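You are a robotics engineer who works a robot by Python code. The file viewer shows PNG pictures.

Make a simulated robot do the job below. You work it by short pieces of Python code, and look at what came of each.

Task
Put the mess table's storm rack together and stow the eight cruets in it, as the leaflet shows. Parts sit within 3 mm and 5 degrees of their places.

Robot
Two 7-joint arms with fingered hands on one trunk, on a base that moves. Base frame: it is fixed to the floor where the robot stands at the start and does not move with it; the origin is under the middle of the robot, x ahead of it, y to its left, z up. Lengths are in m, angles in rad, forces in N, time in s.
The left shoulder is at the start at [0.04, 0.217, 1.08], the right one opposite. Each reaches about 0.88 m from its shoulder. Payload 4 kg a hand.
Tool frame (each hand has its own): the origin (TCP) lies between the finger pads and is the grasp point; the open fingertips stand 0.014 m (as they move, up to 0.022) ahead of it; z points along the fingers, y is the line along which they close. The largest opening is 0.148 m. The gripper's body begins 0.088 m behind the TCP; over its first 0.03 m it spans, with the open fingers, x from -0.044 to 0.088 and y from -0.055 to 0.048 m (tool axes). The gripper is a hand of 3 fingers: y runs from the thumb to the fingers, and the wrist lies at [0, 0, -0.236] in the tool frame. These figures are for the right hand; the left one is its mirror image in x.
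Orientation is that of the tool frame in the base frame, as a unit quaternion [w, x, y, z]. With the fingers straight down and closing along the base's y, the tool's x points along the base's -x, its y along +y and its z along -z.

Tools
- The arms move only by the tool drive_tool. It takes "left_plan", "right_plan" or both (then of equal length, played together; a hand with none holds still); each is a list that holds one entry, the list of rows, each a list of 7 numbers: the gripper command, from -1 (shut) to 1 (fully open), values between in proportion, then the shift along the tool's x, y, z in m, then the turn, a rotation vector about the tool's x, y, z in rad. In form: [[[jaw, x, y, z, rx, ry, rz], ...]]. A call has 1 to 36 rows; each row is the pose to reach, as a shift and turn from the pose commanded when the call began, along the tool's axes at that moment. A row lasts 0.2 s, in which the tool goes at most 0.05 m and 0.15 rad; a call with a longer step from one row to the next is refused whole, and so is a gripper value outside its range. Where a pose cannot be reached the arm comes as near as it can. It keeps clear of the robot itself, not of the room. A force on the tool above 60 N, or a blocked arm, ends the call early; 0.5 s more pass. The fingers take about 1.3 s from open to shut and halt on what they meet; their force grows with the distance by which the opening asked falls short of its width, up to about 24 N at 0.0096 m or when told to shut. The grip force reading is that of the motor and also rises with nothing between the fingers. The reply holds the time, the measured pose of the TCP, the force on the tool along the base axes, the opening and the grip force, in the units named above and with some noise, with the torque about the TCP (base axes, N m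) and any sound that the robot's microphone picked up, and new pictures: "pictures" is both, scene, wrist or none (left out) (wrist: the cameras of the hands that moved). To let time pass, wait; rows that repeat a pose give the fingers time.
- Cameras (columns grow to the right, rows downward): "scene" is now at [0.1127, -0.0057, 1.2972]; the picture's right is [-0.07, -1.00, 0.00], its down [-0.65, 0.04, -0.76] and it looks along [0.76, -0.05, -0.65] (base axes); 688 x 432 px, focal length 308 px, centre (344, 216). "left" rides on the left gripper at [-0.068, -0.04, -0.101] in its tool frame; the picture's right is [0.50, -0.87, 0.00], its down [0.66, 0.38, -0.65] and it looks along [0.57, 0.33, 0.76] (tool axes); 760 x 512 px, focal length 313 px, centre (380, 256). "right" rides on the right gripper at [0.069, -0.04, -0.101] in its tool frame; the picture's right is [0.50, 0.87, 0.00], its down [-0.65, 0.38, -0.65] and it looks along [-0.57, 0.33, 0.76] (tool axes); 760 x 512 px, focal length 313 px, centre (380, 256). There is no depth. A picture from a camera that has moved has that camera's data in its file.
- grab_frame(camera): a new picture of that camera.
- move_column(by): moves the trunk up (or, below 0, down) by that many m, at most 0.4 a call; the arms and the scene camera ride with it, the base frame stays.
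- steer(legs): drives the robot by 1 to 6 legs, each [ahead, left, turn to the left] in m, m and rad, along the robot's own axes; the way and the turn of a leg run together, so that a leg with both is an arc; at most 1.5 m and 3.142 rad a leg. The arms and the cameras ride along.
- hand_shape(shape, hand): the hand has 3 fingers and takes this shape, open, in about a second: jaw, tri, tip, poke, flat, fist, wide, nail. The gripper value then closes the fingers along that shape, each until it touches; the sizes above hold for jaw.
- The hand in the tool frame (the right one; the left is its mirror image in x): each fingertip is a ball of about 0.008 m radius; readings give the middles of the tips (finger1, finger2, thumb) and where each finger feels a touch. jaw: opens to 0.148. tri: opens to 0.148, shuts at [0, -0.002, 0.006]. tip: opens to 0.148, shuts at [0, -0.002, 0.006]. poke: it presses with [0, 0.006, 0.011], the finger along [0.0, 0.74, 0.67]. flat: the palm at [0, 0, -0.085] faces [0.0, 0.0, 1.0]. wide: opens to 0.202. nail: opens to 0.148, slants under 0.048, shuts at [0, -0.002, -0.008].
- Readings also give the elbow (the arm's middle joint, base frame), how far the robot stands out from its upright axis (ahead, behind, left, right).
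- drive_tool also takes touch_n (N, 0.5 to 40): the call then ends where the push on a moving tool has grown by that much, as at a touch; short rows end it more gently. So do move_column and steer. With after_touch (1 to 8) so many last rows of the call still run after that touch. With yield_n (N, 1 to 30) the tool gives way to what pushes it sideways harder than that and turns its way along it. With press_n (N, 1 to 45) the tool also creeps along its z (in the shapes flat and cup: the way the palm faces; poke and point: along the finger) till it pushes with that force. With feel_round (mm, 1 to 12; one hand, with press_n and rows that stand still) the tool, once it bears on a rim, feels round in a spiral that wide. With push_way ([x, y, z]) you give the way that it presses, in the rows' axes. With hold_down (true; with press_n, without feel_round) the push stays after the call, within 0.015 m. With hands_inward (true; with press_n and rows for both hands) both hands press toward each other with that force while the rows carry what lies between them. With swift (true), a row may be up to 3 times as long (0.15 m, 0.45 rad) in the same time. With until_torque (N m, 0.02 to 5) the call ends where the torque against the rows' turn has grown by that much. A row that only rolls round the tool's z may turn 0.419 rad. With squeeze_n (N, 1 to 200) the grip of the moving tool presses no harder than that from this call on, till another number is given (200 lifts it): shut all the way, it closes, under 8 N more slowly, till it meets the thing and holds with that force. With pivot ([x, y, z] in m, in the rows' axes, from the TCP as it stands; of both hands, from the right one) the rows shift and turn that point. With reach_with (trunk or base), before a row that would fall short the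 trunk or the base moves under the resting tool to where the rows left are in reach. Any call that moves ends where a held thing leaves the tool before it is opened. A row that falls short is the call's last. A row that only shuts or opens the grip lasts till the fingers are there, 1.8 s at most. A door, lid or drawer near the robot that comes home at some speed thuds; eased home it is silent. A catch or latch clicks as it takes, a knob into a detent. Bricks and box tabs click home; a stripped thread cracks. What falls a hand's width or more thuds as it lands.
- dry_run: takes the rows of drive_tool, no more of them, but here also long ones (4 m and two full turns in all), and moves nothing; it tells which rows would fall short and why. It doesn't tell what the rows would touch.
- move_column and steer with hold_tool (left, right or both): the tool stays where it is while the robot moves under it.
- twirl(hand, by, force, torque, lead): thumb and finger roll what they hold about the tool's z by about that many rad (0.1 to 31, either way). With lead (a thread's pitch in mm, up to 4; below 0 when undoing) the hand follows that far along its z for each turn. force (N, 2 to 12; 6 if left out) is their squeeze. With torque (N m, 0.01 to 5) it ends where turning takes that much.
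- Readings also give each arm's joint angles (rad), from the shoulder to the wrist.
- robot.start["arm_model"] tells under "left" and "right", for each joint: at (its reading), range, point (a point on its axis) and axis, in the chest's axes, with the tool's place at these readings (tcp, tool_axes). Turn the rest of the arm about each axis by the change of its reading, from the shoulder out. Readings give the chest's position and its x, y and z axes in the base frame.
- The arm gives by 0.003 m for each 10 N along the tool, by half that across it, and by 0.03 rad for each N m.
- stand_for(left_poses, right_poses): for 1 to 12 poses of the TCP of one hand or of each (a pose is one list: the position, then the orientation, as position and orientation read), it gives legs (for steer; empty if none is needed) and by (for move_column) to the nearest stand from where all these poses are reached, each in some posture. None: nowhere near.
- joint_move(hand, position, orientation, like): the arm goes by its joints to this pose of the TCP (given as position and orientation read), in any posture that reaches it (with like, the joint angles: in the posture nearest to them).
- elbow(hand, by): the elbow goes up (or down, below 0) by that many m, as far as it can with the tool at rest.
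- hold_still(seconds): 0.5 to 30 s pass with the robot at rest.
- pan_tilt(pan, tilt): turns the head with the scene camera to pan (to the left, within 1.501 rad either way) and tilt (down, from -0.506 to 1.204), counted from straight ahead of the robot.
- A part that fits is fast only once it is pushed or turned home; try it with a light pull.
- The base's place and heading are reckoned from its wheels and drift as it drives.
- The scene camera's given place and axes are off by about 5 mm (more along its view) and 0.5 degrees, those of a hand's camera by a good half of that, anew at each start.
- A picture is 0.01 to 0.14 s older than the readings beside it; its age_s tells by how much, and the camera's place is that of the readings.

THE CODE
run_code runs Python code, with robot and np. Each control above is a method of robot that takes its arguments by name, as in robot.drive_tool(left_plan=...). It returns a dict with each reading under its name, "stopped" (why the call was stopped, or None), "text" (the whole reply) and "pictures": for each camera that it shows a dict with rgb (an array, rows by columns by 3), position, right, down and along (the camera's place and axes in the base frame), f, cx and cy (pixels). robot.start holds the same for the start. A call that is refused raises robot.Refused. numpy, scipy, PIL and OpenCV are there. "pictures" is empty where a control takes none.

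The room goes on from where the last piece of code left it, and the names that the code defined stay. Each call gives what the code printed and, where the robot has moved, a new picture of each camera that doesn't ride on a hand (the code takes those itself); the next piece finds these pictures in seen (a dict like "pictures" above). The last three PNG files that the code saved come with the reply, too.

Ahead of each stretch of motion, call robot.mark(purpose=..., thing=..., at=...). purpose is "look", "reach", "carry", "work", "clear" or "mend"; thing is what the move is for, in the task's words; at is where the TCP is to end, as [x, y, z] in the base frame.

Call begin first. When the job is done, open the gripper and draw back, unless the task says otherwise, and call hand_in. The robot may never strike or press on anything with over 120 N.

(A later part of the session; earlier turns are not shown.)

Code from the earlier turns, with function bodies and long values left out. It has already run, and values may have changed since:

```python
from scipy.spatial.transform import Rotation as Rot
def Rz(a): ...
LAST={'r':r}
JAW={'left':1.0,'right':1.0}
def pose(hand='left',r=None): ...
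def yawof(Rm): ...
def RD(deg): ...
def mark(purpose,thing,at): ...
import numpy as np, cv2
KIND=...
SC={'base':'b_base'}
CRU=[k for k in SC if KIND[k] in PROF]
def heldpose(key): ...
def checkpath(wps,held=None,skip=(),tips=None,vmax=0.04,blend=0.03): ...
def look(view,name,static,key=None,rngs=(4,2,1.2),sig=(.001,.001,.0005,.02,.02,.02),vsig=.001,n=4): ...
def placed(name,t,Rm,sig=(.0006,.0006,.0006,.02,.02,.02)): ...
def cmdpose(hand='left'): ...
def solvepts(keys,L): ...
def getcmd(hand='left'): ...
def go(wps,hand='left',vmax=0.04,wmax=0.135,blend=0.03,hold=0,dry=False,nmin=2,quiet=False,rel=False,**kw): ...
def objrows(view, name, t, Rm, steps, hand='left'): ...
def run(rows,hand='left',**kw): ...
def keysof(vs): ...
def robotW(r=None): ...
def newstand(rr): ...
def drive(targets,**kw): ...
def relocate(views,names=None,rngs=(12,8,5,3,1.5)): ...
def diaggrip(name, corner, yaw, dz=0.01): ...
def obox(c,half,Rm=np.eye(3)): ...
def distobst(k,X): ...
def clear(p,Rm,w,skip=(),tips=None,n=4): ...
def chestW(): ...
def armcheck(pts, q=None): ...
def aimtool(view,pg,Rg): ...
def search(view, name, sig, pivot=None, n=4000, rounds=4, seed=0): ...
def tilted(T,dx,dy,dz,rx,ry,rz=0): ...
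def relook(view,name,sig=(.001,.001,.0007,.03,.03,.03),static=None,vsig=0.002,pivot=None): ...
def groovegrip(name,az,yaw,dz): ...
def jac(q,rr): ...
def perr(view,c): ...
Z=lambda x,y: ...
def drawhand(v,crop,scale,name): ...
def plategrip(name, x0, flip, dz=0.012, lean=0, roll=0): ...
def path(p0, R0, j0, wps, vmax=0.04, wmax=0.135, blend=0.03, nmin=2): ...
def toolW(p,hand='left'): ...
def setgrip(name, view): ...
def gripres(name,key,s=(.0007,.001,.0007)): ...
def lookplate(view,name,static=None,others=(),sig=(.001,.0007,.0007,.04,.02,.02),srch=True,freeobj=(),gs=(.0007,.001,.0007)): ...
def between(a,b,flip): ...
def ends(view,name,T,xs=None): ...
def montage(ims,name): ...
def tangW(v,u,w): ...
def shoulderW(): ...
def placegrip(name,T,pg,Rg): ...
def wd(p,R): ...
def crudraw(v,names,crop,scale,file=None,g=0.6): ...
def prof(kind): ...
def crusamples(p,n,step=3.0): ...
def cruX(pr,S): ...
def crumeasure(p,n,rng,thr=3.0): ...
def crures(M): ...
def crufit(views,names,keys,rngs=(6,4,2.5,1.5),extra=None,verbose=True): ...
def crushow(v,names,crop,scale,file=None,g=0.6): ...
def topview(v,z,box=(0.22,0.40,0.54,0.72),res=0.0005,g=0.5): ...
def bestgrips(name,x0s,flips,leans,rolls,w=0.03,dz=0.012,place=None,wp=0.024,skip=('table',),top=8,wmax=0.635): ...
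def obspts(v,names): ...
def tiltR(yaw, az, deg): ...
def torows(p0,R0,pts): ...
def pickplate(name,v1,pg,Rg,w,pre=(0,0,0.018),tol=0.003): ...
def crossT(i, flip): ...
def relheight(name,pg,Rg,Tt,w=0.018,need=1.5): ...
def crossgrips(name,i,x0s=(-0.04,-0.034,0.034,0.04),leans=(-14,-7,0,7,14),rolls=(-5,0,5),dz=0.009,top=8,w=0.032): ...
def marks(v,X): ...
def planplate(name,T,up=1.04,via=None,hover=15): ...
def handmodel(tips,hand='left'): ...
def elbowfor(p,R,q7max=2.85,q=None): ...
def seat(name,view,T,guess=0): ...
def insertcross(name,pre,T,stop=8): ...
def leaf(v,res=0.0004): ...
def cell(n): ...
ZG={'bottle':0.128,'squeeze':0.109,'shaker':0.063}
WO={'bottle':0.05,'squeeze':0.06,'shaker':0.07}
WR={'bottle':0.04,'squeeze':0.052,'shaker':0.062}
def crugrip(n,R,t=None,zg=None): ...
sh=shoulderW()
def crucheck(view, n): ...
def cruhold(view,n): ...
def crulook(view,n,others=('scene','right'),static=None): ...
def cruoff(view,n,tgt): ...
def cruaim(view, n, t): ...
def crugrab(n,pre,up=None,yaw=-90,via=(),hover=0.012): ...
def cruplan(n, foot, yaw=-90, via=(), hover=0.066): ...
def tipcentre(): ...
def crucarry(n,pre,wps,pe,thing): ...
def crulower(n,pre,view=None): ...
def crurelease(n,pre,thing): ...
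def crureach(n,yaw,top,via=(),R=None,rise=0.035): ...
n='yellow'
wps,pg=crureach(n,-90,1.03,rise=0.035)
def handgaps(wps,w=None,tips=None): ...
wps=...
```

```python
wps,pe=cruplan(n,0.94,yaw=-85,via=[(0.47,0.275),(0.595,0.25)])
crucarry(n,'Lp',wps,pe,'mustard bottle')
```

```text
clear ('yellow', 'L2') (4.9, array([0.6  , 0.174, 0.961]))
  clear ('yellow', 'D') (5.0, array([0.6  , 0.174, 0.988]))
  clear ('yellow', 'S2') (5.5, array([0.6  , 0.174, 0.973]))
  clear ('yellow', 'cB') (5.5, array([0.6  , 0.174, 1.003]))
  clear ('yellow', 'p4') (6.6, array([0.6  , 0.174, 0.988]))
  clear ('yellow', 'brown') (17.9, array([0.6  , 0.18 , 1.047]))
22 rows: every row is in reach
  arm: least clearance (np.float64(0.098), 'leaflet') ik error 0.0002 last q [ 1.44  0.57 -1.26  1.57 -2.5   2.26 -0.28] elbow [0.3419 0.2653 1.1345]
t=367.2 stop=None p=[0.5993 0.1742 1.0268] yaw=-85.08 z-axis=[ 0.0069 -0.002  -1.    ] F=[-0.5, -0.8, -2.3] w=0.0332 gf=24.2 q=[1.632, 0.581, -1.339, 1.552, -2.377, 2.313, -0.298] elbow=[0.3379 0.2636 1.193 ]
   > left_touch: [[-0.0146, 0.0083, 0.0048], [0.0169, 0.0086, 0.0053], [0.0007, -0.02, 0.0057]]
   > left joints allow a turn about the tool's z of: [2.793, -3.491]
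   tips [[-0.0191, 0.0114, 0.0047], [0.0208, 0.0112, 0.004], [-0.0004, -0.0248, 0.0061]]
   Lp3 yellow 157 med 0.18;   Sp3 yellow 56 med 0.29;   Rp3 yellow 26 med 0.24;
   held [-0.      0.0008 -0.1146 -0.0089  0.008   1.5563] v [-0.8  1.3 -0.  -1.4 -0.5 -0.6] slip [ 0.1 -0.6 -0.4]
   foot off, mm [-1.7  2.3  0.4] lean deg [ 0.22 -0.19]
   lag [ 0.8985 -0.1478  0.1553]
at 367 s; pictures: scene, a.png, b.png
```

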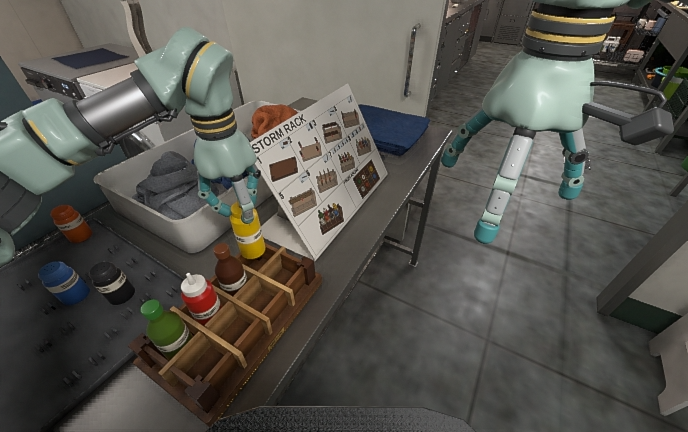

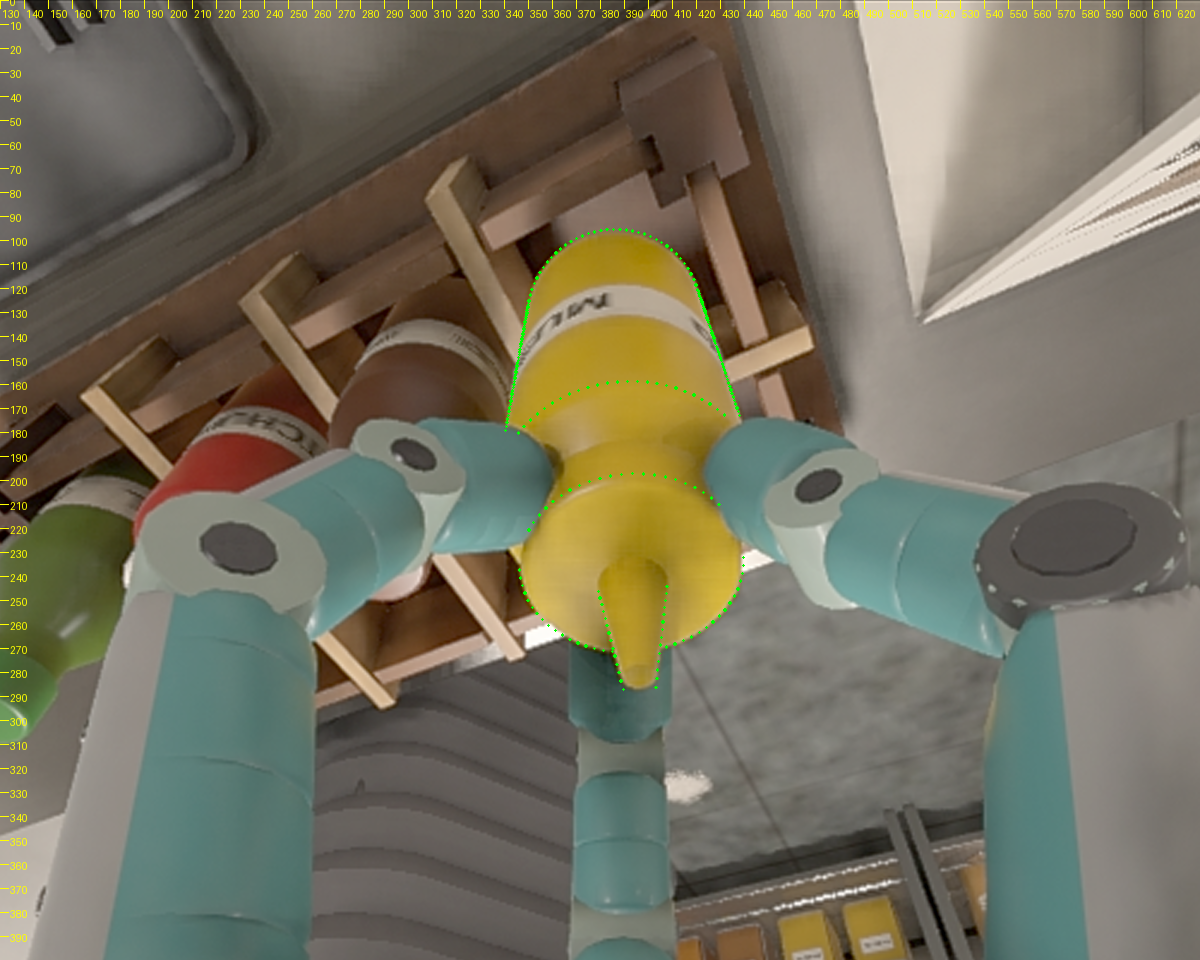

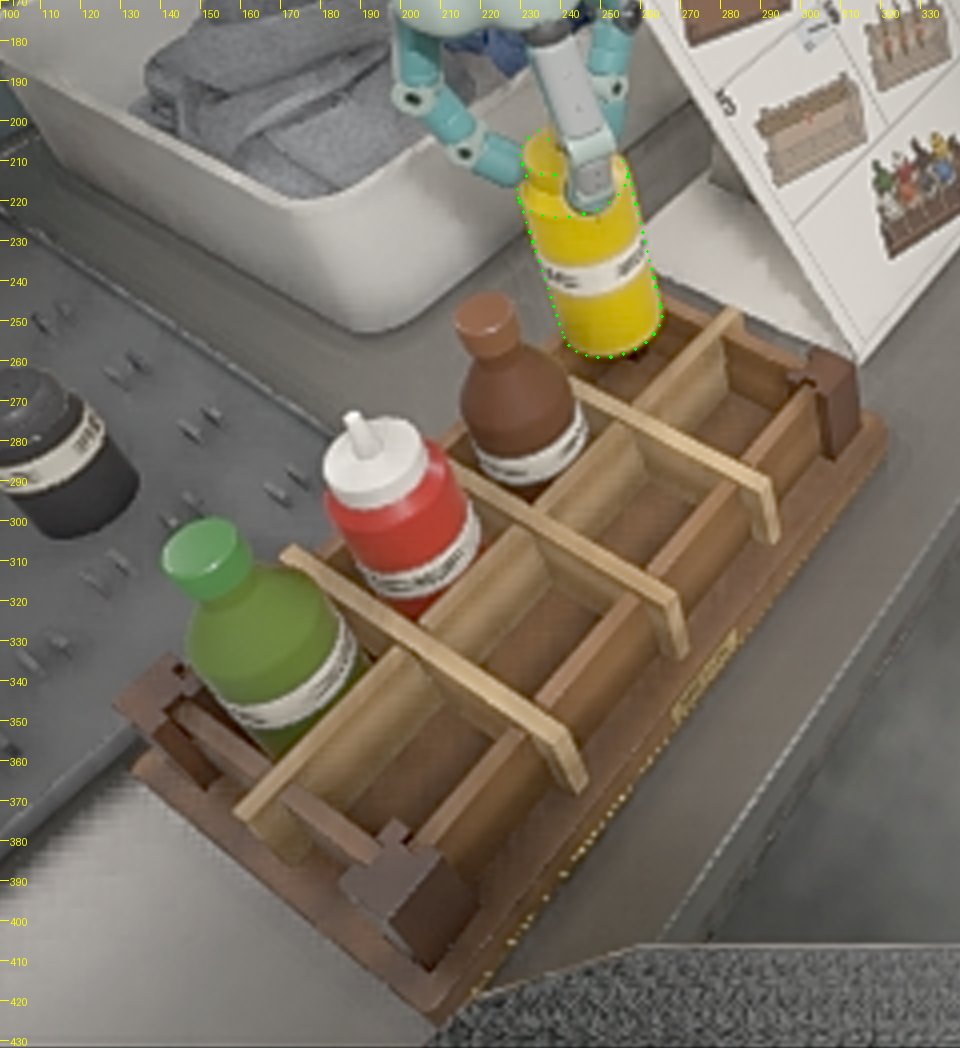

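```python
e=crulower(n,'Lp')
```

```text
t=371.3 stop=stopped in row 17 (left hand): the force on the tool changed by as much as was asked; the commanded pose now lies on the row's line, as far along as the tool got p=[0.6001 0.1715 0.9609] yaw=-85.24 z-axis=[ 0.008  -0.0064 -0.9999] F=[-0.6, -0.9, -1.4] w=0.0338 gf=24.0 q=[1.454, 0.586, -1.288, 1.595, -2.454, 2.224, -0.239] elbow=[0.3351 0.2647 1.1405]
   > left_touch: [[-0.0145, 0.0075, 0.0047], [0.0171, 0.007, 0.0051], [0.0008, -0.0207, 0.0052]]
   > left joints allow a turn about the tool's z of: [2.967, -3.491]
   > stopped in row 17 (left hand): the force on the tool changed by as much as was asked; the commanded pose now lies on the row's line, as far along as the tool got
   Lp4 yellow 161 med 0.20;   Sp4 yellow 32 med 0.25;   Rp4 yellow 35 med 0.30;
   held [-0.0008  0.0017 -0.1146 -0.0031  0.0163  1.5561] v [-0.1  0.8 -0.8 -2.5 -0.3  0.9] slip [ 0.2 -0.7 -0.3]
   foot off, mm [ 0.7 -0.8 -0.3] lean deg [-0.17 -0.32]
at 371 s; pictures: scene, a.png, b.png
```

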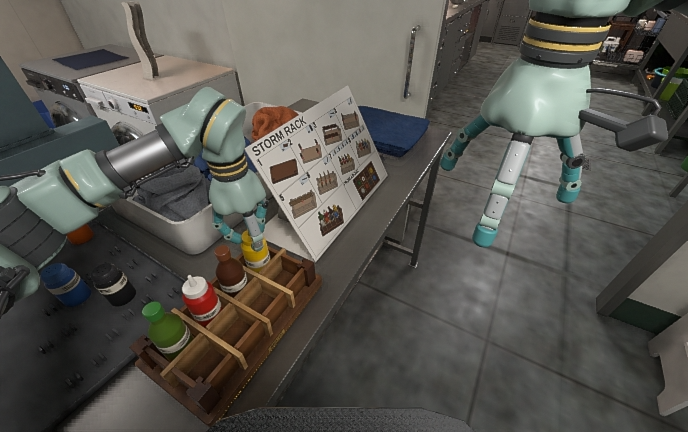

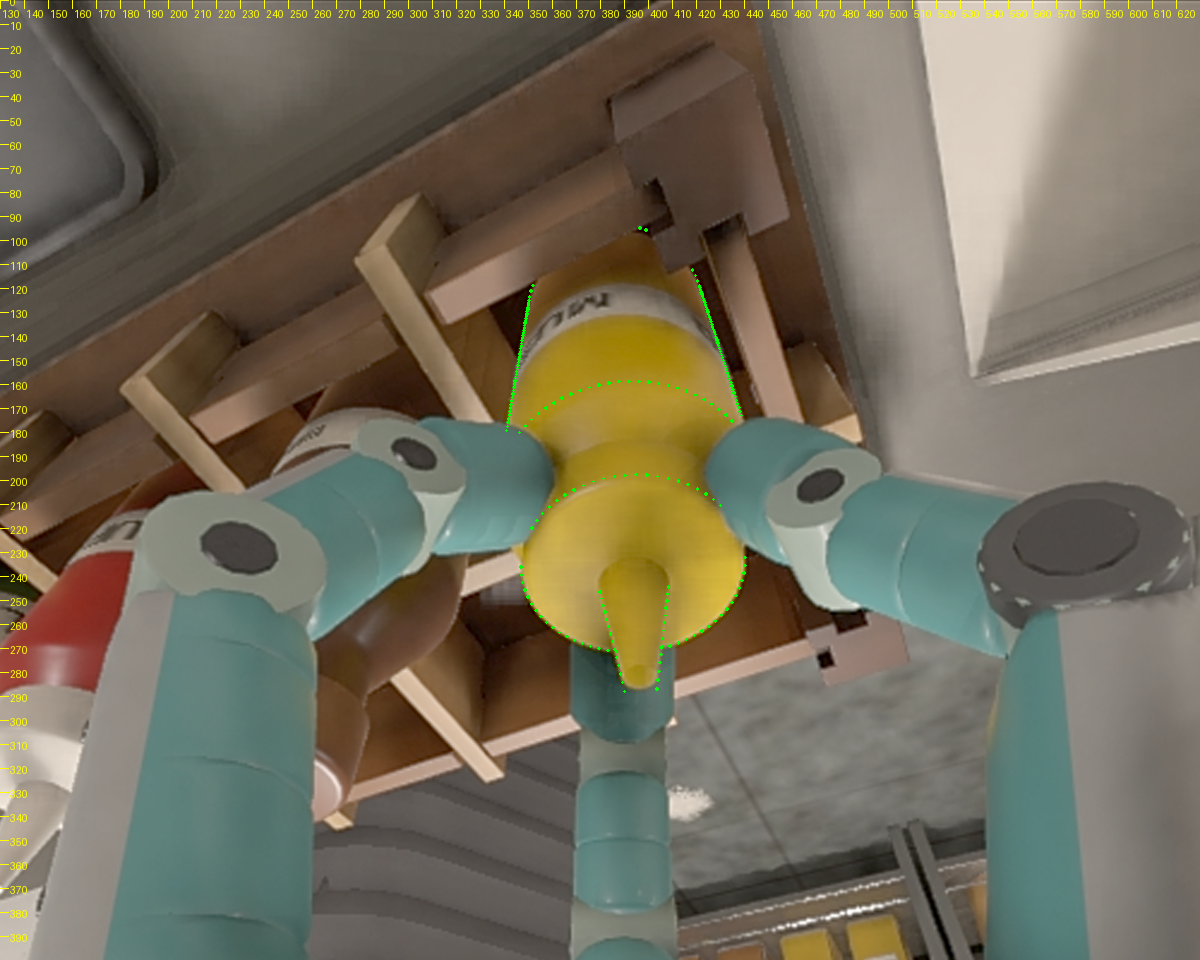

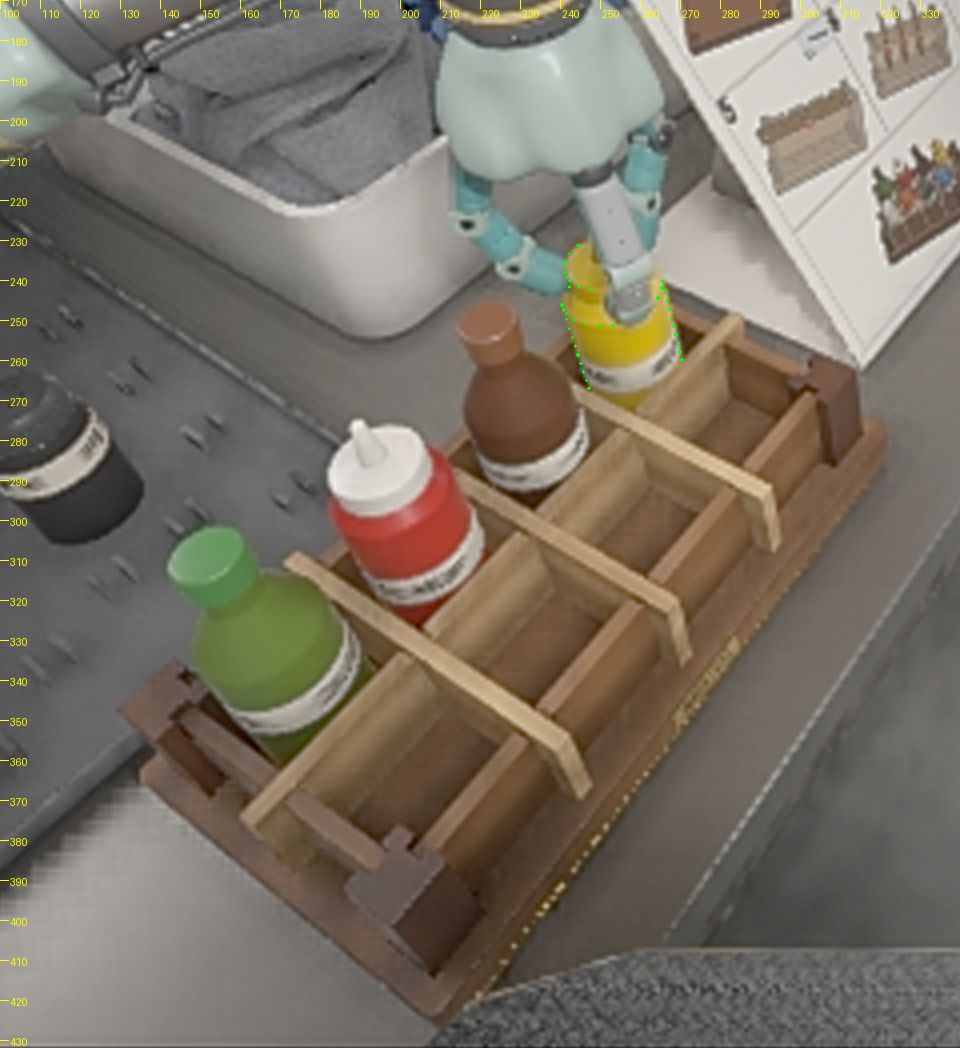

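```python
crurelease(n,'Lp','mustard bottle')
crushow('Lp5',CRU,(130,0,630,400),2.4,'a.png')
n='white'; wps,pg=crureach(n,-75,1.03,rise=0.045,via=[(0.52,0.27)])
print(WO,WR,ZG)
for k in ('white','orange','black','blue'):
    c=cell(k)
    for yw in (-90,-80,-75,-70,-60):
        Rm=RD(yw); p=c+[0,0,ZG['shaker']+0.006] if 'shaker' in ZG else None
        print(k,yw,round(wd(p,Rm),3),round(wd(p+[0,0,0.09],Rm),3),clear(p,Rm,WR[KIND[k]]))
```

```text
t=372.4 stop=None p=[0.6004 0.1714 0.9605] yaw=-85.24 z-axis=[ 0.008  -0.0064 -0.9999] F=[-0.4, -0.3, -0.4] w=0.0524 gf=0.1 q=[1.454, 0.586, -1.288, 1.595, -2.456, 2.222, -0.239] elbow=[0.3396 0.2669 1.1404]
   > left_mean force: [-0.13, 0.29, 0.15]
   > right_mean force: [-0.15, -0.28, 0.0]
   > left joints allow a turn about the tool's z of: [2.967, -3.491]
   tips [[-0.0293, 0.0168, 0.0068], [0.0291, 0.0161, 0.0059], [0.0003, -0.0325, 0.0055]] torque [-0.01, 0.0, 0.0]
   Lp5 yellow 197 med 0.18;   Sp5 yellow 32 med 0.24;   Rp5 yellow 31 med 0.24;
   stands off, mm [ 0.7 -0.8 -0.2] [ 0.32 -0.18]
  clear ('hand', 'yellow') (4.4, array([0.6  , 0.171, 0.964]))
  clear ('hand', 'white') (9.5, array([0.165, 0.461, 0.911]))
  clear ('hand', 'brown') (29.4, array([0.6  , 0.171, 0.964]))
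  clear ('hand', 'leaflet') (30.4, array([0.6  , 0.171, 0.964]))
  clear ('hand', 'p4') (53.1, array([0.6  , 0.171, 0.964]))
  clear ('hand', 'cB') (55.4, array([0.6  , 0.171, 0.964]))
24 rows: every row is in reach
  arm: least clearance (np.float64(0.102), 'leaflet') ik error 0.0002 last q [ 1.57  1.67 -1.65  1.54 -2.13  1.79 -0.95] elbow [-0.0373  0.2695  1.1684]
{'bottle': 0.05, 'squeeze': 0.06, 'shaker': 0.064} {'bottle': 0.04, 'squeeze': 0.052, 'shaker': 0.054} {'bottle': 0.128, 'squeeze': 0.109, 'shaker': 0.079}
white -90 0.29 0.305 [('green', 5.3), ('p2', 16.8), ('cA', 22.2), ('L1', 22.3)]
white -80 0.29 0.305 [('green', 12.0), ('p2', 18.4), ('cA', 22.1), ('L1', 22.3)]
white -75 0.29 0.305 [('green', 15.5), ('p2', 19.7), ('cA', 22.1), ('L1', 22.3)]
white -70 0.29 0.305 [('green', 19.1), ('red', 20.5), ('p2', 21.1), ('cA', 22.1)]
white -60 0.29 0.305 [('red', 13.8), ('cA', 22.1), ('L1', 22.3), ('S1', 22.4)]
orange -90 0.35 0.362 [('red', 0.7), ('green', 18.0), ('L1', 22.4), ('D', 22.5)]
orange -80 0.35 0.362 [('red', 8.6), ('green', 14.1), ('L1', 22.4), ('cC', 22.6)]
orange -75 0.35 0.362 [('red', 12.7), ('green', 13.8), ('L1', 22.4), ('cC', 22.5)]
orange -70 0.35 0.362 [('green', 14.5), ('red', 16.7), ('cA', 22.4), ('L1', 22.4)]
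orange -60 0.35 0.362 [('brown', 16.8), ('green', 19.2), ('cA', 22.2), ('L1', 22.4)]
black -90 0.412 0.423 [('brown', 3.4), ('red', 14.2), ('cB', 22.2), ('L1', 22.4)]
black -80 0.412 0.423 [('brown', 10.2), ('red', 10.5), ('cB', 22.2), ('L1', 22.4)]
black -75 0.412 0.423 [('red', 10.0), ('brown', 13.7), ('cB', 22.2), ('L1', 22.4)]
black -70 0.412 0.423 [('red', 10.5), ('brown', 17.3), ('yellow', 19.6), ('cB', 22.2)]
black -60 0.412 0.423 [('yellow', 13.2), ('red', 14.2), ('cB', 22.2), ('L1', 22.4)]
blue -90 0.476 0.485 [('yellow', 0.3), ('brown', 16.7), ('L1', 22.5), ('D', 22.5)]
blue -80 0.476 0.485 [('yellow', 8.2), ('brown', 12.4), ('L1', 22.5), ('D', 22.7)]
blue -75 0.476 0.485 [('brown', 11.8), ('yellow', 12.3), ('L1', 22.5), ('cB', 22.7)]
blue -70 0.476 0.485 [('brown', 12.5), ('yellow', 16.4), ('cB', 22.4), ('L1', 22.5)]
blue -60 0.476 0.485 [('brown', 16.9), ('cB', 22.2), ('L1', 22.5), ('S2', 23.0)]
at 372 s; pictures: scene, a.png
```

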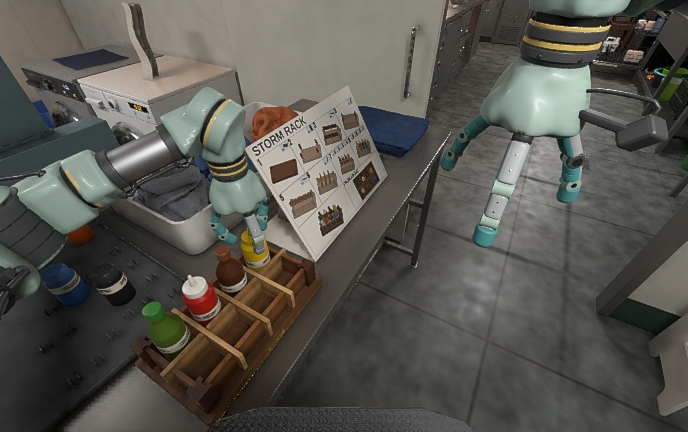

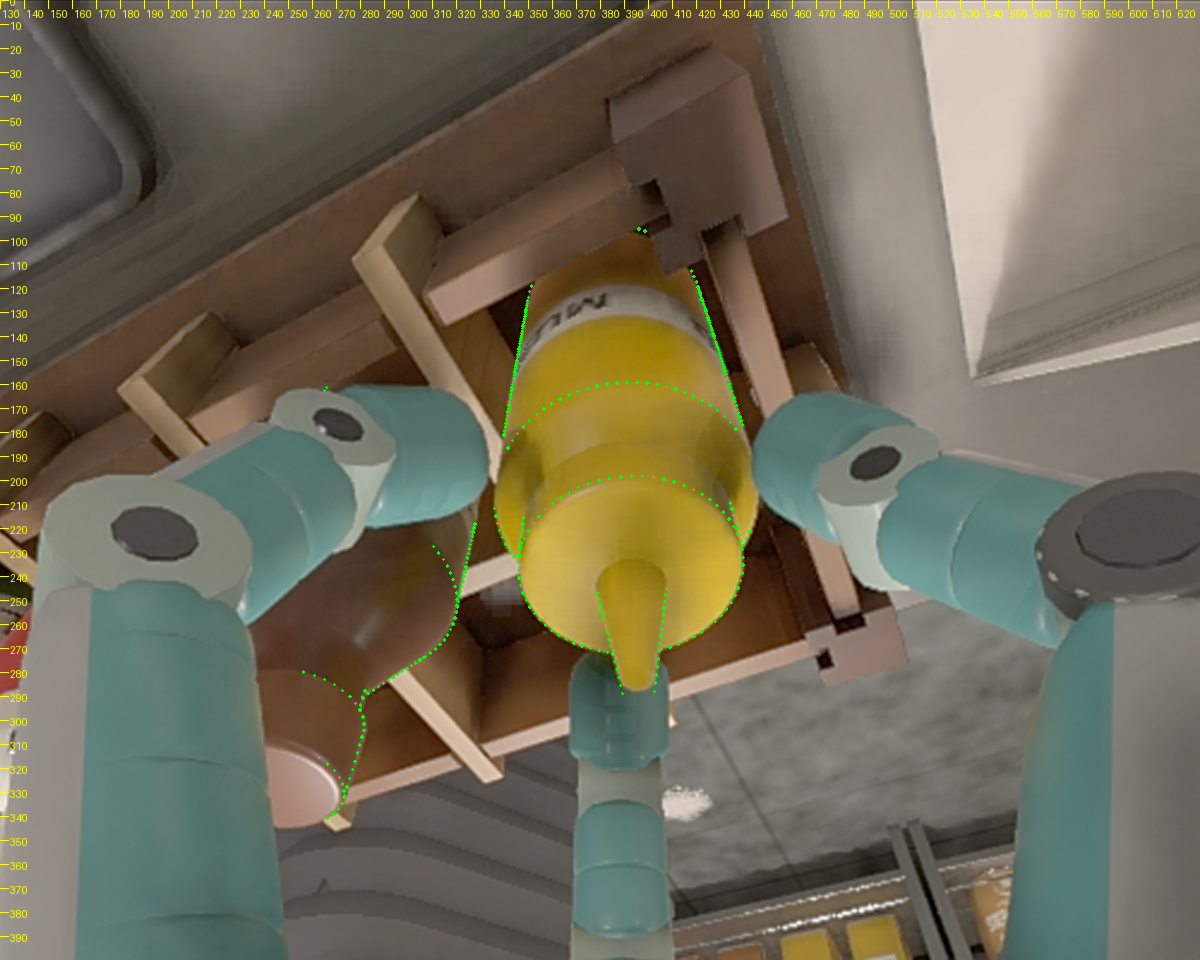

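```python
p0,R0=getcmd()
def longdry(poses):
    p0,R0=getcmd(); rows=torows(p0,R0,[(np.array(p),R_,JAW['left']) for p,R_ in poses])
    rr=robot.dry_run(left_plan=[rows]); print(rr['text'].split('\nleft fingertips')[0])
c=cell('white'); Rm=RD(-70)
longdry([((0.6,0.18,1.03),R0),((0.52,0.27,1.03),Rm),((0.165,0.461,1.0),Rm),((0.165,0.461,0.91),Rm),((0.165,0.461,1.02),Rm),((0.30,0.22,1.02),Rm),((0.33,0.13,1.02),Rm),(c+[0,0,0.175],Rm),(c+[0,0,0.15],Rm),(c+[0,0,0.085],Rm)])
for q in [(0.30,0.22,1.02),(0.33,0.13,1.02),(0.33,0.2,1.02),(0.35,0.15,1.02),(0.398,0.175,1.08),(0.398,0.105,1.08)]: print(q,wd(np.array(q),Rm))
print(shoulderW(), sh)
```

```text
left hand would fall short: row 7 (row 7: joint 4 at its end (1 is at the shoulder); short by 0.007 m and 0.0 rad; another posture of the arm reaches the last pose; with reach_with the robot looks for a place from which the rows are in reach)
(0.3, 0.22, 1.02) 0.3186004076989054
(0.33, 0.13, 1.02) 0.26806281864824105
(0.33, 0.2, 1.02) 0.3181968492130652
(0.35, 0.15, 1.02) 0.29475809141397913
(0.398, 0.175, 1.08) 0.3654557353103737
(0.398, 0.105, 1.08) 0.328125485696804
[ 0.1501 -0.0455  1.1708] [ 0.1493 -0.0449  1.1632]
at 372 s; pictures: scene
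```

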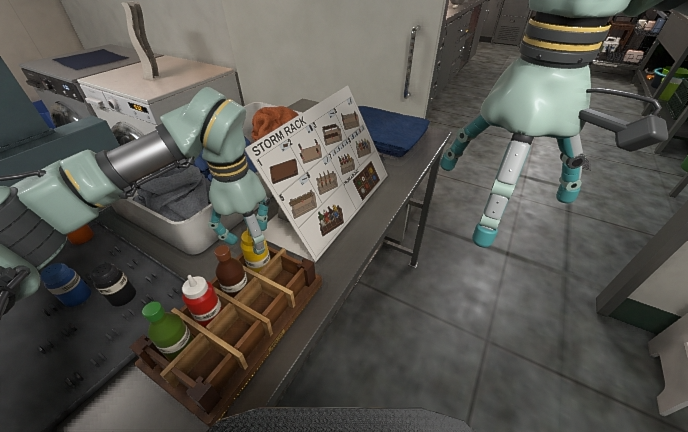

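```python
n='white'; wps,pg=crureach(n,-70,1.03,rise=0.045,via=[(0.52,0.27)])
mark('reach','salt shaker',pg); go(wps); e=crucheck('Lq1',n)
print(getcmd()[0]-pose()[0])
crushow('Lq1',CRU,(130,0,630,400),2.4,'a.png')
```

```text
clear ('hand', 'yellow') (4.4, array([0.6  , 0.171, 0.964]))
  clear ('hand', 'white') (9.5, array([0.165, 0.461, 0.911]))
  clear ('hand', 'brown') (29.4, array([0.6  , 0.171, 0.964]))
  clear ('hand', 'leaflet') (30.4, array([0.6  , 0.171, 0.964]))
  clear ('hand', 'p4') (53.1, array([0.6  , 0.171, 0.964]))
  clear ('hand', 'cB') (55.4, array([0.6  , 0.171, 0.964]))
24 rows: every row is in reach
  arm: least clearance (np.float64(0.102), 'leaflet') ik error 0.0002 last q [ 1.55  1.67 -1.63  1.54 -2.12  1.79 -0.86] elbow [-0.0372  0.2695  1.1692]
t=378.3 stop=None p=[0.1637 0.4619 0.9088] yaw=-70.00 z-axis=[-0.0015  0.0013 -1.    ] F=[-0.2, -0.4, 0.2] w=0.0648 gf=0.1 q=[1.466, 1.684, -1.557, 1.56, -2.114, 1.782, -0.845] elbow=[-0.0418  0.2664  1.1731]
   > left joints allow a turn about the tool's z of: [2.094, -3.84]
   Lq1 white 222 med 0.23;
   cruet from the tips' middle, mm [ 1.  -0.9  0.3] model [-0.2  0.1]
[ 0.0012 -0.001   0.0003]
at 378 s; pictures: scene, a.png
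```

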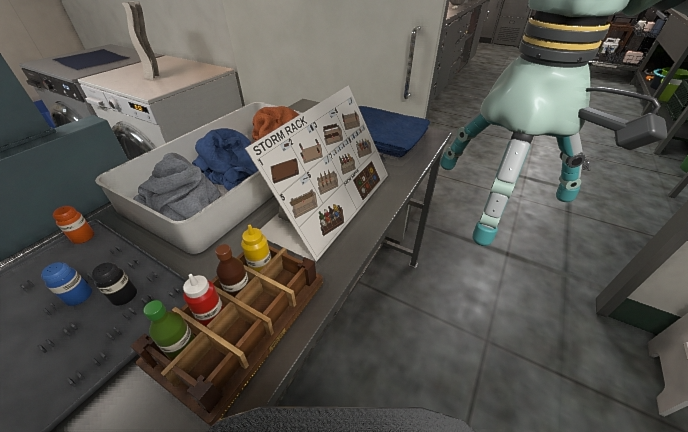

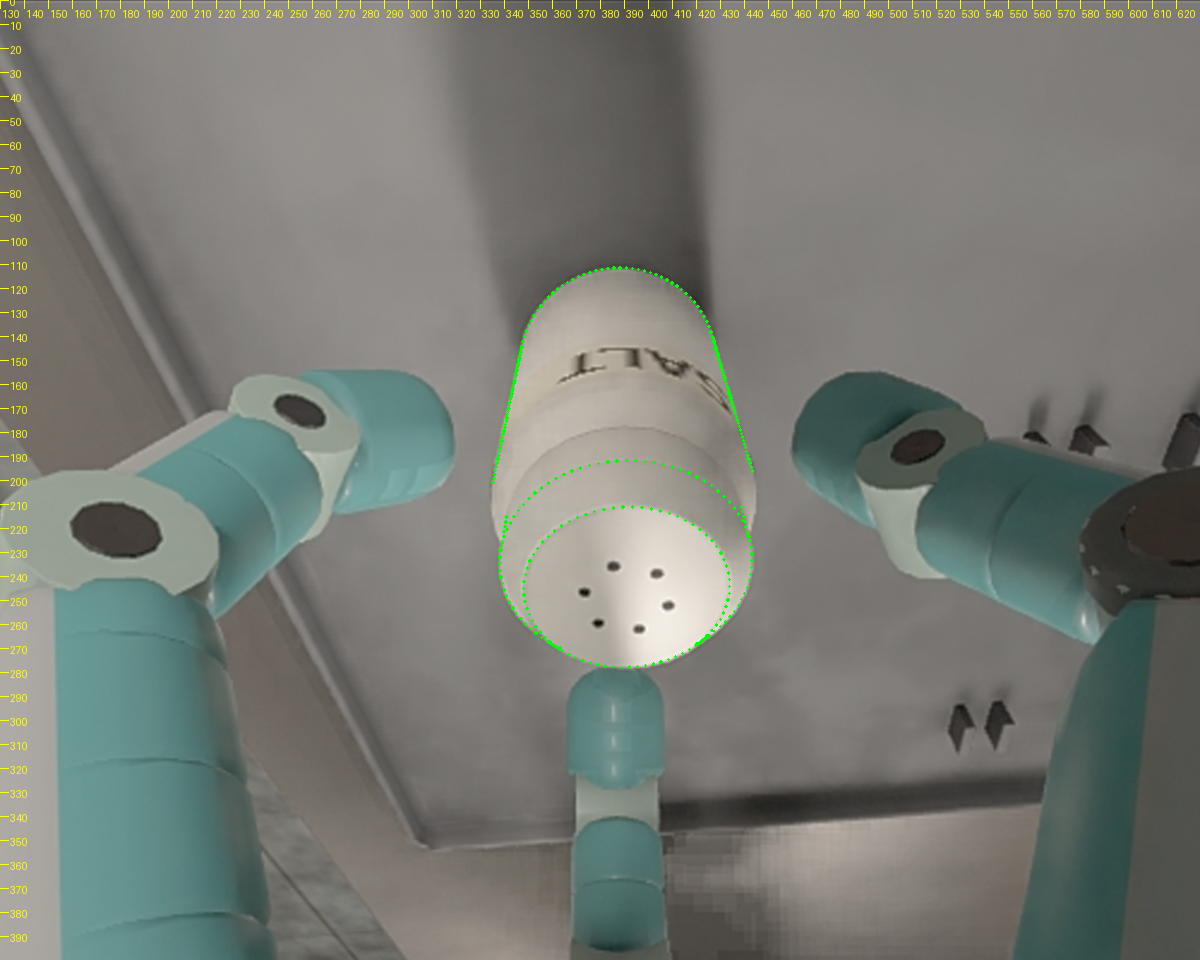

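```python
crugrab(n,'Lq')
def cruplan2(n,via,yaw,foot=1.0,hover=0.066):
    # via: (x, y, height of the cruet's foot)
    p0,R0=pose(); th,Rh=heldpose(SC[n]); t,Rm=p0+R0@th,R0@Rh
    z=Rm[:,2]; a=np.cross(z,[0,0,1.]); Ru=Rot.from_rotvec(a/max(np.linalg.norm(a),1e-9)*np.arcsin(np.linalg.norm(a))).as_matrix()
    Rp=Rz(np.radians(yaw-yawof(R0)))@Ru@R0
    at=lambda f,R_: np.array(f,float)-R_@th
    c=cell(n); ph=at(c+[0,0,hover],Rp)
    wps=[(p0+[0,0,0.015],R0,-1,0.01),(p0+[0,0,0.06],R0,-1,0.03)]+[(at(v,Rp),Rp,-1) for v in via]+[(at([c[0],c[1]-0.002,foot],Rp),Rp,-1),(at(c+[0,0,hover+0.03],Rp),Rp,-1,0.02),(ph,Rp,-1,0.01)]
    checkpath(wps+[(at(c,Rp),Rp,-1)],held=n,skip=('base',)); handgaps(wps+[(at(c,Rp),Rp,-1)],tips=LAST['r']['left_fingertips']); armcheck(go(wps+[(at(c,Rp),Rp,-1)],dry=True,vmax=0.035)); return wps,at(c,Rp)
wps,pe=cruplan2(n,[(0.34,0.21,1.005)],-68,foot=1.005)
```

```text
t=380.4 stop=None p=[0.1637 0.4618 0.909 ] yaw=-70.00 z-axis=[-0.0013 -0.0015 -1.    ] F=[-0.3, -0.1, -1.1] w=0.0406 gf=4.2 q=[1.466, 1.684, -1.557, 1.56, -2.114, 1.782, -0.845] elbow=[-0.0418  0.2664  1.1731]
   > left_mean force: [-0.18, -0.13, 0.07]
   > left_touch: [[-0.0175, 0.0099, 0.0059], [0.0191, 0.0102, 0.006], [-0.0005, -0.0221, 0.006]]
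   > right_mean force: [-0.05, 0.2, -0.01]
   > left joints allow a turn about the tool's z of: [2.094, -3.84]
   tips [[-0.0233, 0.013, 0.006], [0.0236, 0.013, 0.0055], [-0.0006, -0.0278, 0.0054]] torque [0.01, -0.01, 0.01]
t=381.2 stop=None p=[0.1638 0.4618 0.9088] yaw=-70.00 z-axis=[-0.0015  0.0013 -1.    ] F=[0.1, -0.2, 0.3] w=0.0398 gf=23.7 q=[1.466, 1.684, -1.557, 1.56, -2.114, 1.782, -0.845] elbow=[-0.0418  0.2664  1.1731]
   > left_mean force: [-0.11, -0.05, 0.15]
   > left_touch: [[-0.0183, 0.011, 0.0051], [0.0181, 0.011, 0.0053], [0.0006, -0.0219, 0.0051]]
   > right_mean force: [-0.06, 0.15, -0.08]
   > left joints allow a turn about the tool's z of: [2.094, -3.84]
   tips [[-0.0221, 0.0137, 0.0046], [0.0228, 0.0128, 0.0052], [-0.0008, -0.0265, 0.0053]] torque [0.01, 0.01, 0.01]
   Lq2 white 190 med 0.10;
   foot [0.1652 0.4613 0.8254] lean [-0.3579 -0.212 ] slip [ 1.0512 -0.5552 -1.6496]
  clear ('white', 'cA') (4.7, array([0.397, 0.106, 0.933]))
  clear ('white', 'S1') (4.8, array([0.397, 0.106, 0.974]))
  clear ('white', 'L1') (4.9, array([0.397, 0.106, 0.974]))
  clear ('white', 'D') (5.3, array([0.397, 0.106, 0.974]))
  clear ('white', 'p2') (7.9, array([0.397, 0.106, 0.974]))
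  clear ('hand', 'red') (19.3, array([0.397, 0.106, 0.929]))
  hand red (19.3, array([0.397, 0.106, 0.929]))
  hand green (20.6, array([0.397, 0.106, 0.929]))
  hand p2 (21.0, array([0.397, 0.106, 0.929]))
  hand cA (21.7, array([0.397, 0.106, 0.929]))
  hand L1 (22.0, array([0.397, 0.106, 0.929]))
26 rows: every row is in reach
  arm: least clearance (np.float64(0.095), 'green') ik error 0.0002 last q [ 1.15  0.89 -1.06  2.42 -2.52  2.41  0.41] elbow [0.2185 0.3038 1.0813]
at 381 s; pictures: scene, a.png
```

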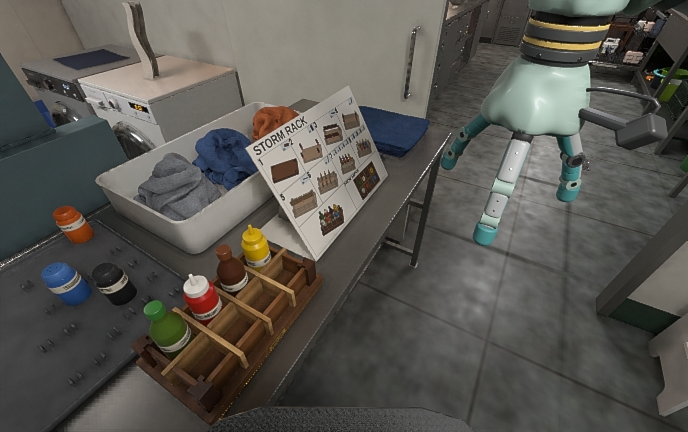

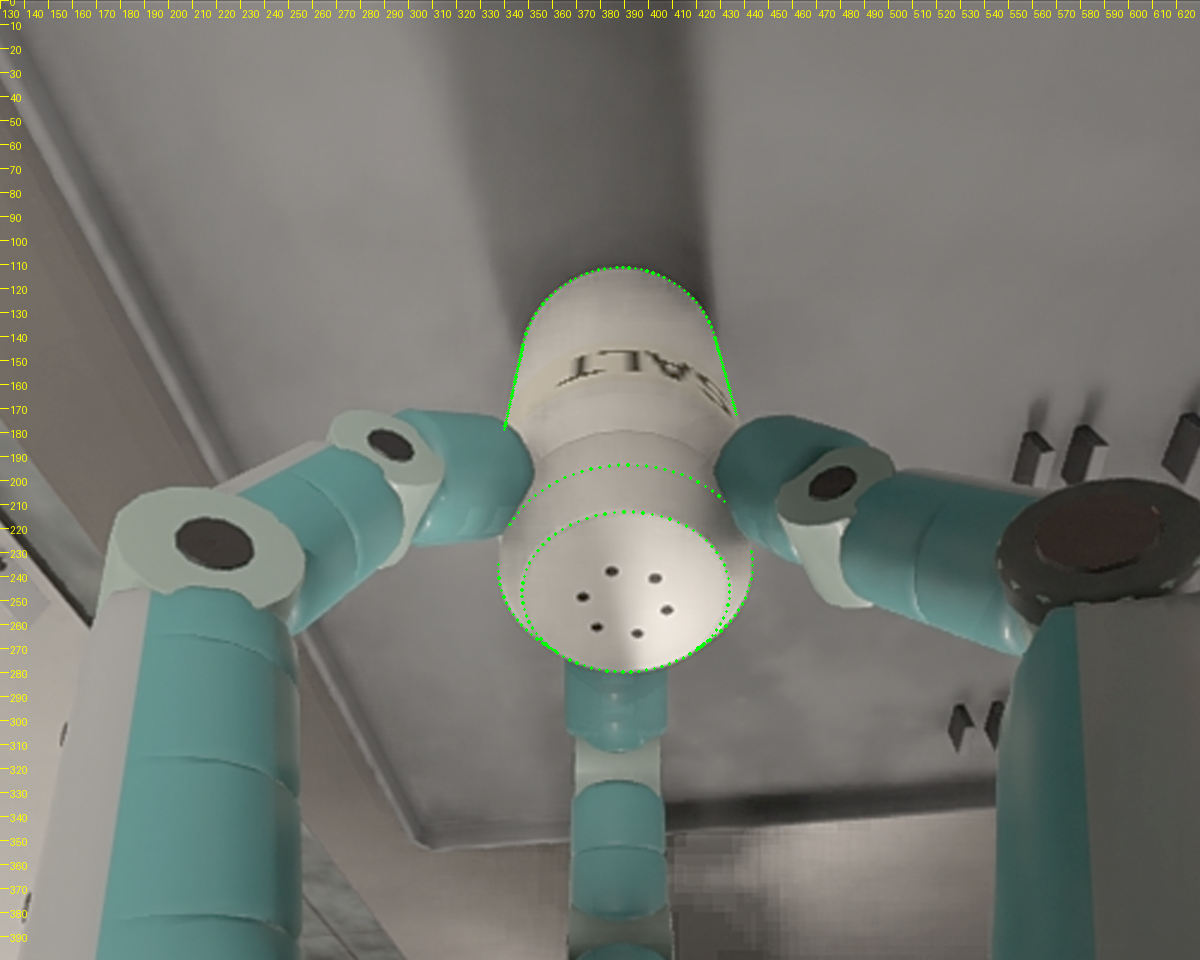

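```python
crucarry(n,'Lq',wps,pe,'salt shaker')
```

```text
t=387.0 stop=None p=[0.3971 0.1066 0.9944] yaw=-67.95 z-axis=[-0.0124 -0.0051 -0.9999] F=[0.6, -1.2, -1.0] w=0.0397 gf=24.0 q=[1.424, 0.909, -1.122, 2.417, -2.255, 2.367, 0.499] elbow=[0.2287 0.3119 1.1508]
   > left_touch: [[-0.0183, 0.0104, 0.0051], [0.0178, 0.011, 0.0053], [0.0003, -0.0216, 0.0053]]
   > left joints allow a turn about the tool's z of: [3.665, -2.793]
   tips [[-0.0221, 0.0137, 0.0046], [0.0223, 0.0134, 0.005], [-0.0008, -0.0265, 0.0053]]
   Lq3 white 211 med 0.17;   Sq3 white 48 med 0.19;   Rq3 white 13 med 0.35;
   held [ 0.0009  0.0016 -0.0831  0.009  -0.0014  1.2273] v [-0.3  0.9  0.7 -0.9  1.7 -0.9] slip [ 0.8 -0.5 -1.9]
   foot off, mm [-0.   1.3  0.3] lean deg [0.29 0.19]
   lag [-0.5034 -0.2777  0.7546]
at 387 s; pictures: scene, a.png, b.png
```

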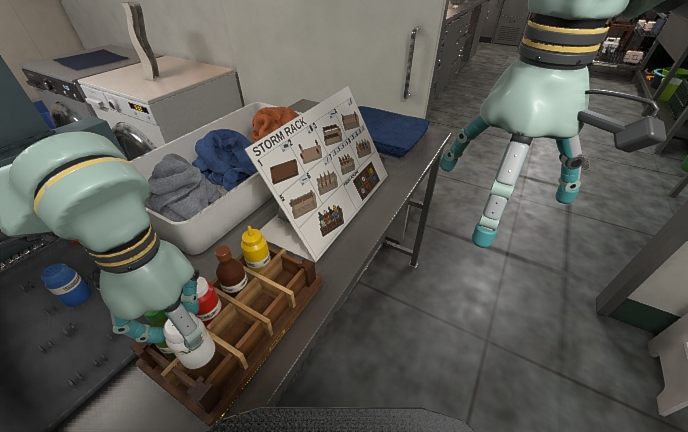

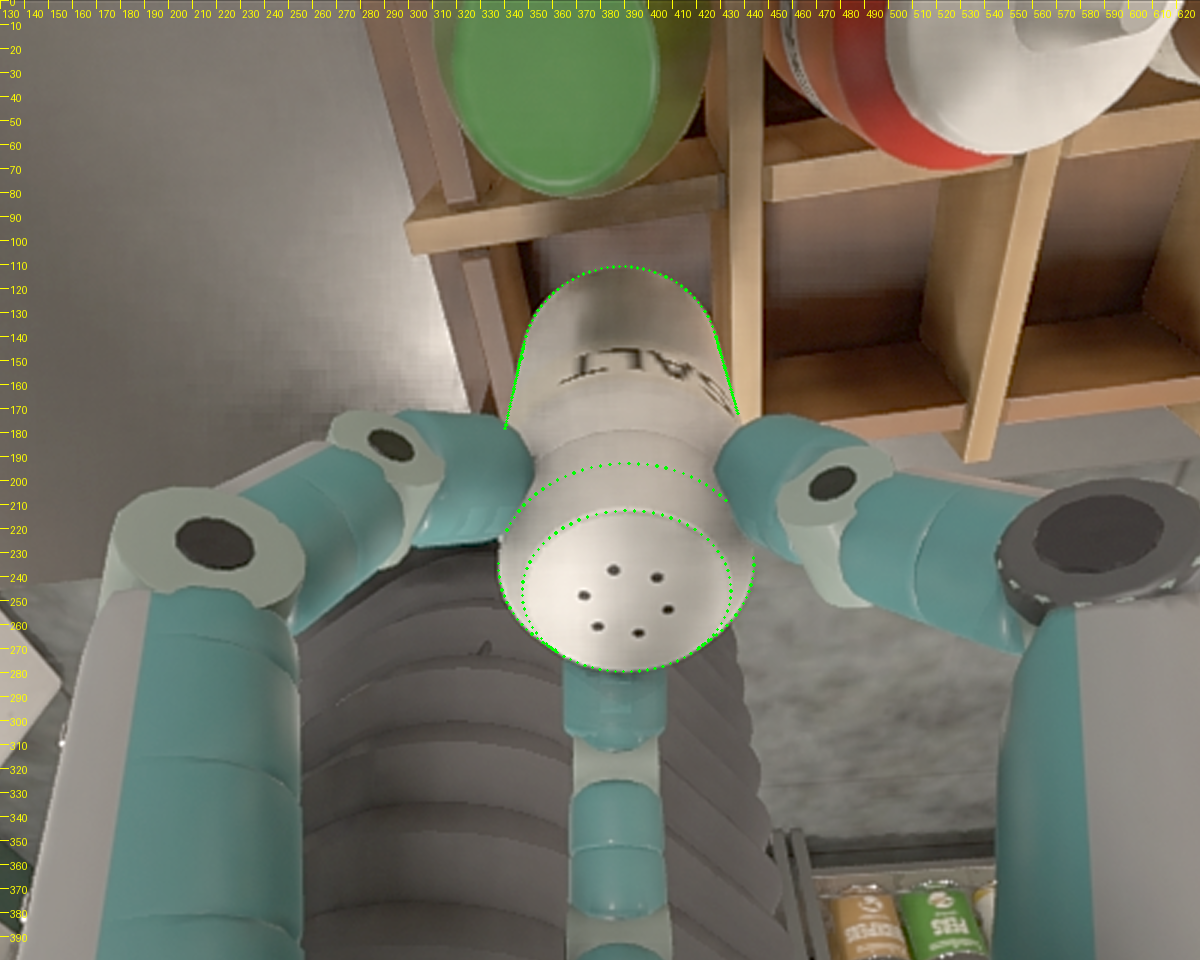

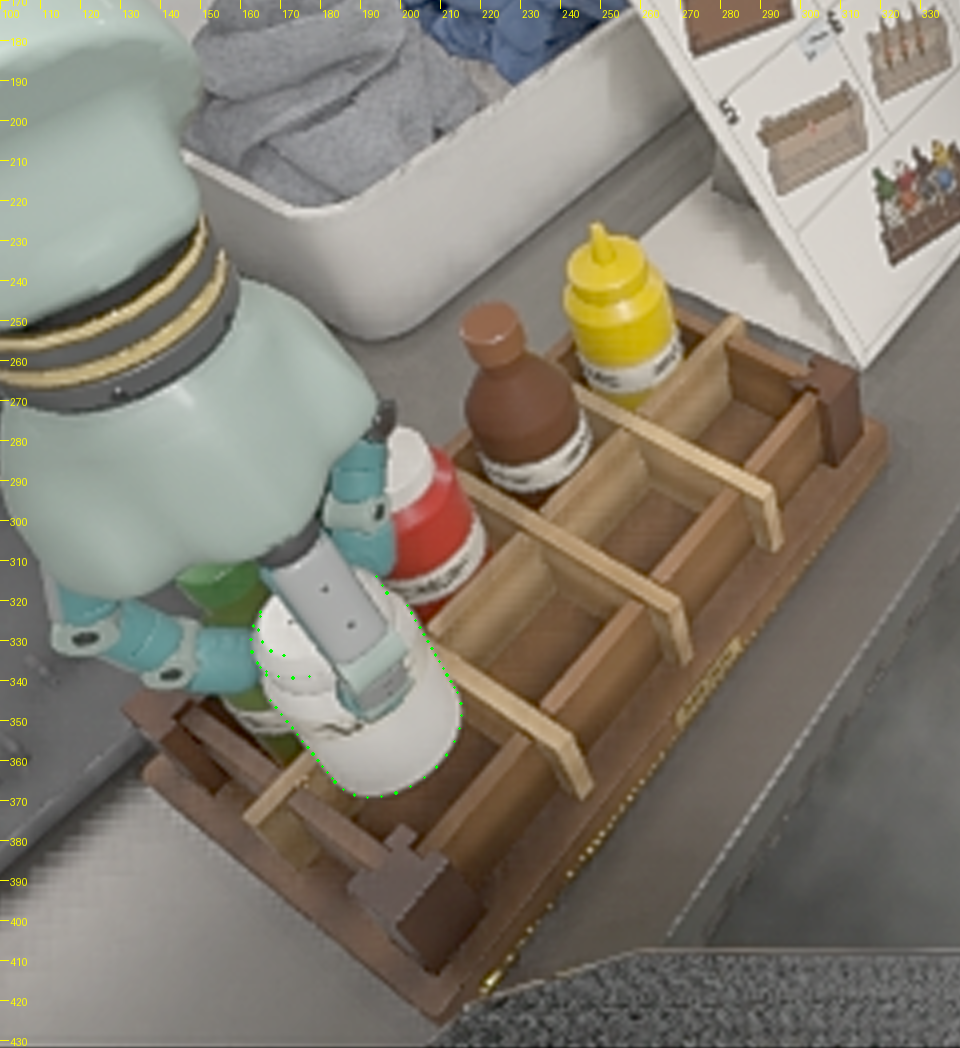

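```python
e=crulower(n,'Lq')
```

```text
t=390.9 stop=stopped in row 17 (left hand): the force on the tool changed by as much as was asked; the commanded pose now lies on the row's line, as far along as the tool got p=[0.396  0.105  0.9302] yaw=-67.95 z-axis=[-0.0085 -0.0005 -1.    ] F=[-0.3, -0.2, -0.6] w=0.0399 gf=23.8 q=[1.264, 0.929, -1.204, 2.452, -2.398, 2.243, 0.553] elbow=[0.2179 0.3093 1.1087]
   > left_touch: [[-0.0176, 0.0101, 0.0046], [0.0188, 0.0112, 0.0056], [-0.0003, -0.0222, 0.0055]]
   > left joints allow a turn about the tool's z of: [3.84, -2.793]
   > stopped in row 17 (left hand): the force on the tool changed by as much as was asked; the commanded pose now lies on the row's line, as far along as the tool got
   Lq4 white 153 med 0.16;   Sq4 white 28 med 0.18;   Rq4 white 5 med 0.36;
   held [ 0.0014  0.0016 -0.0832  0.0081 -0.0066  1.2274] v [-0.3  0.2 -0.5 -0.4  1.3 -1.7] slip [ 0.9 -0.7 -1.8]
   foot off, mm [-0.4 -1.1  0.7] lean deg [-0.08  0.26]
at 391 s; pictures: scene, a.png, b.png
```

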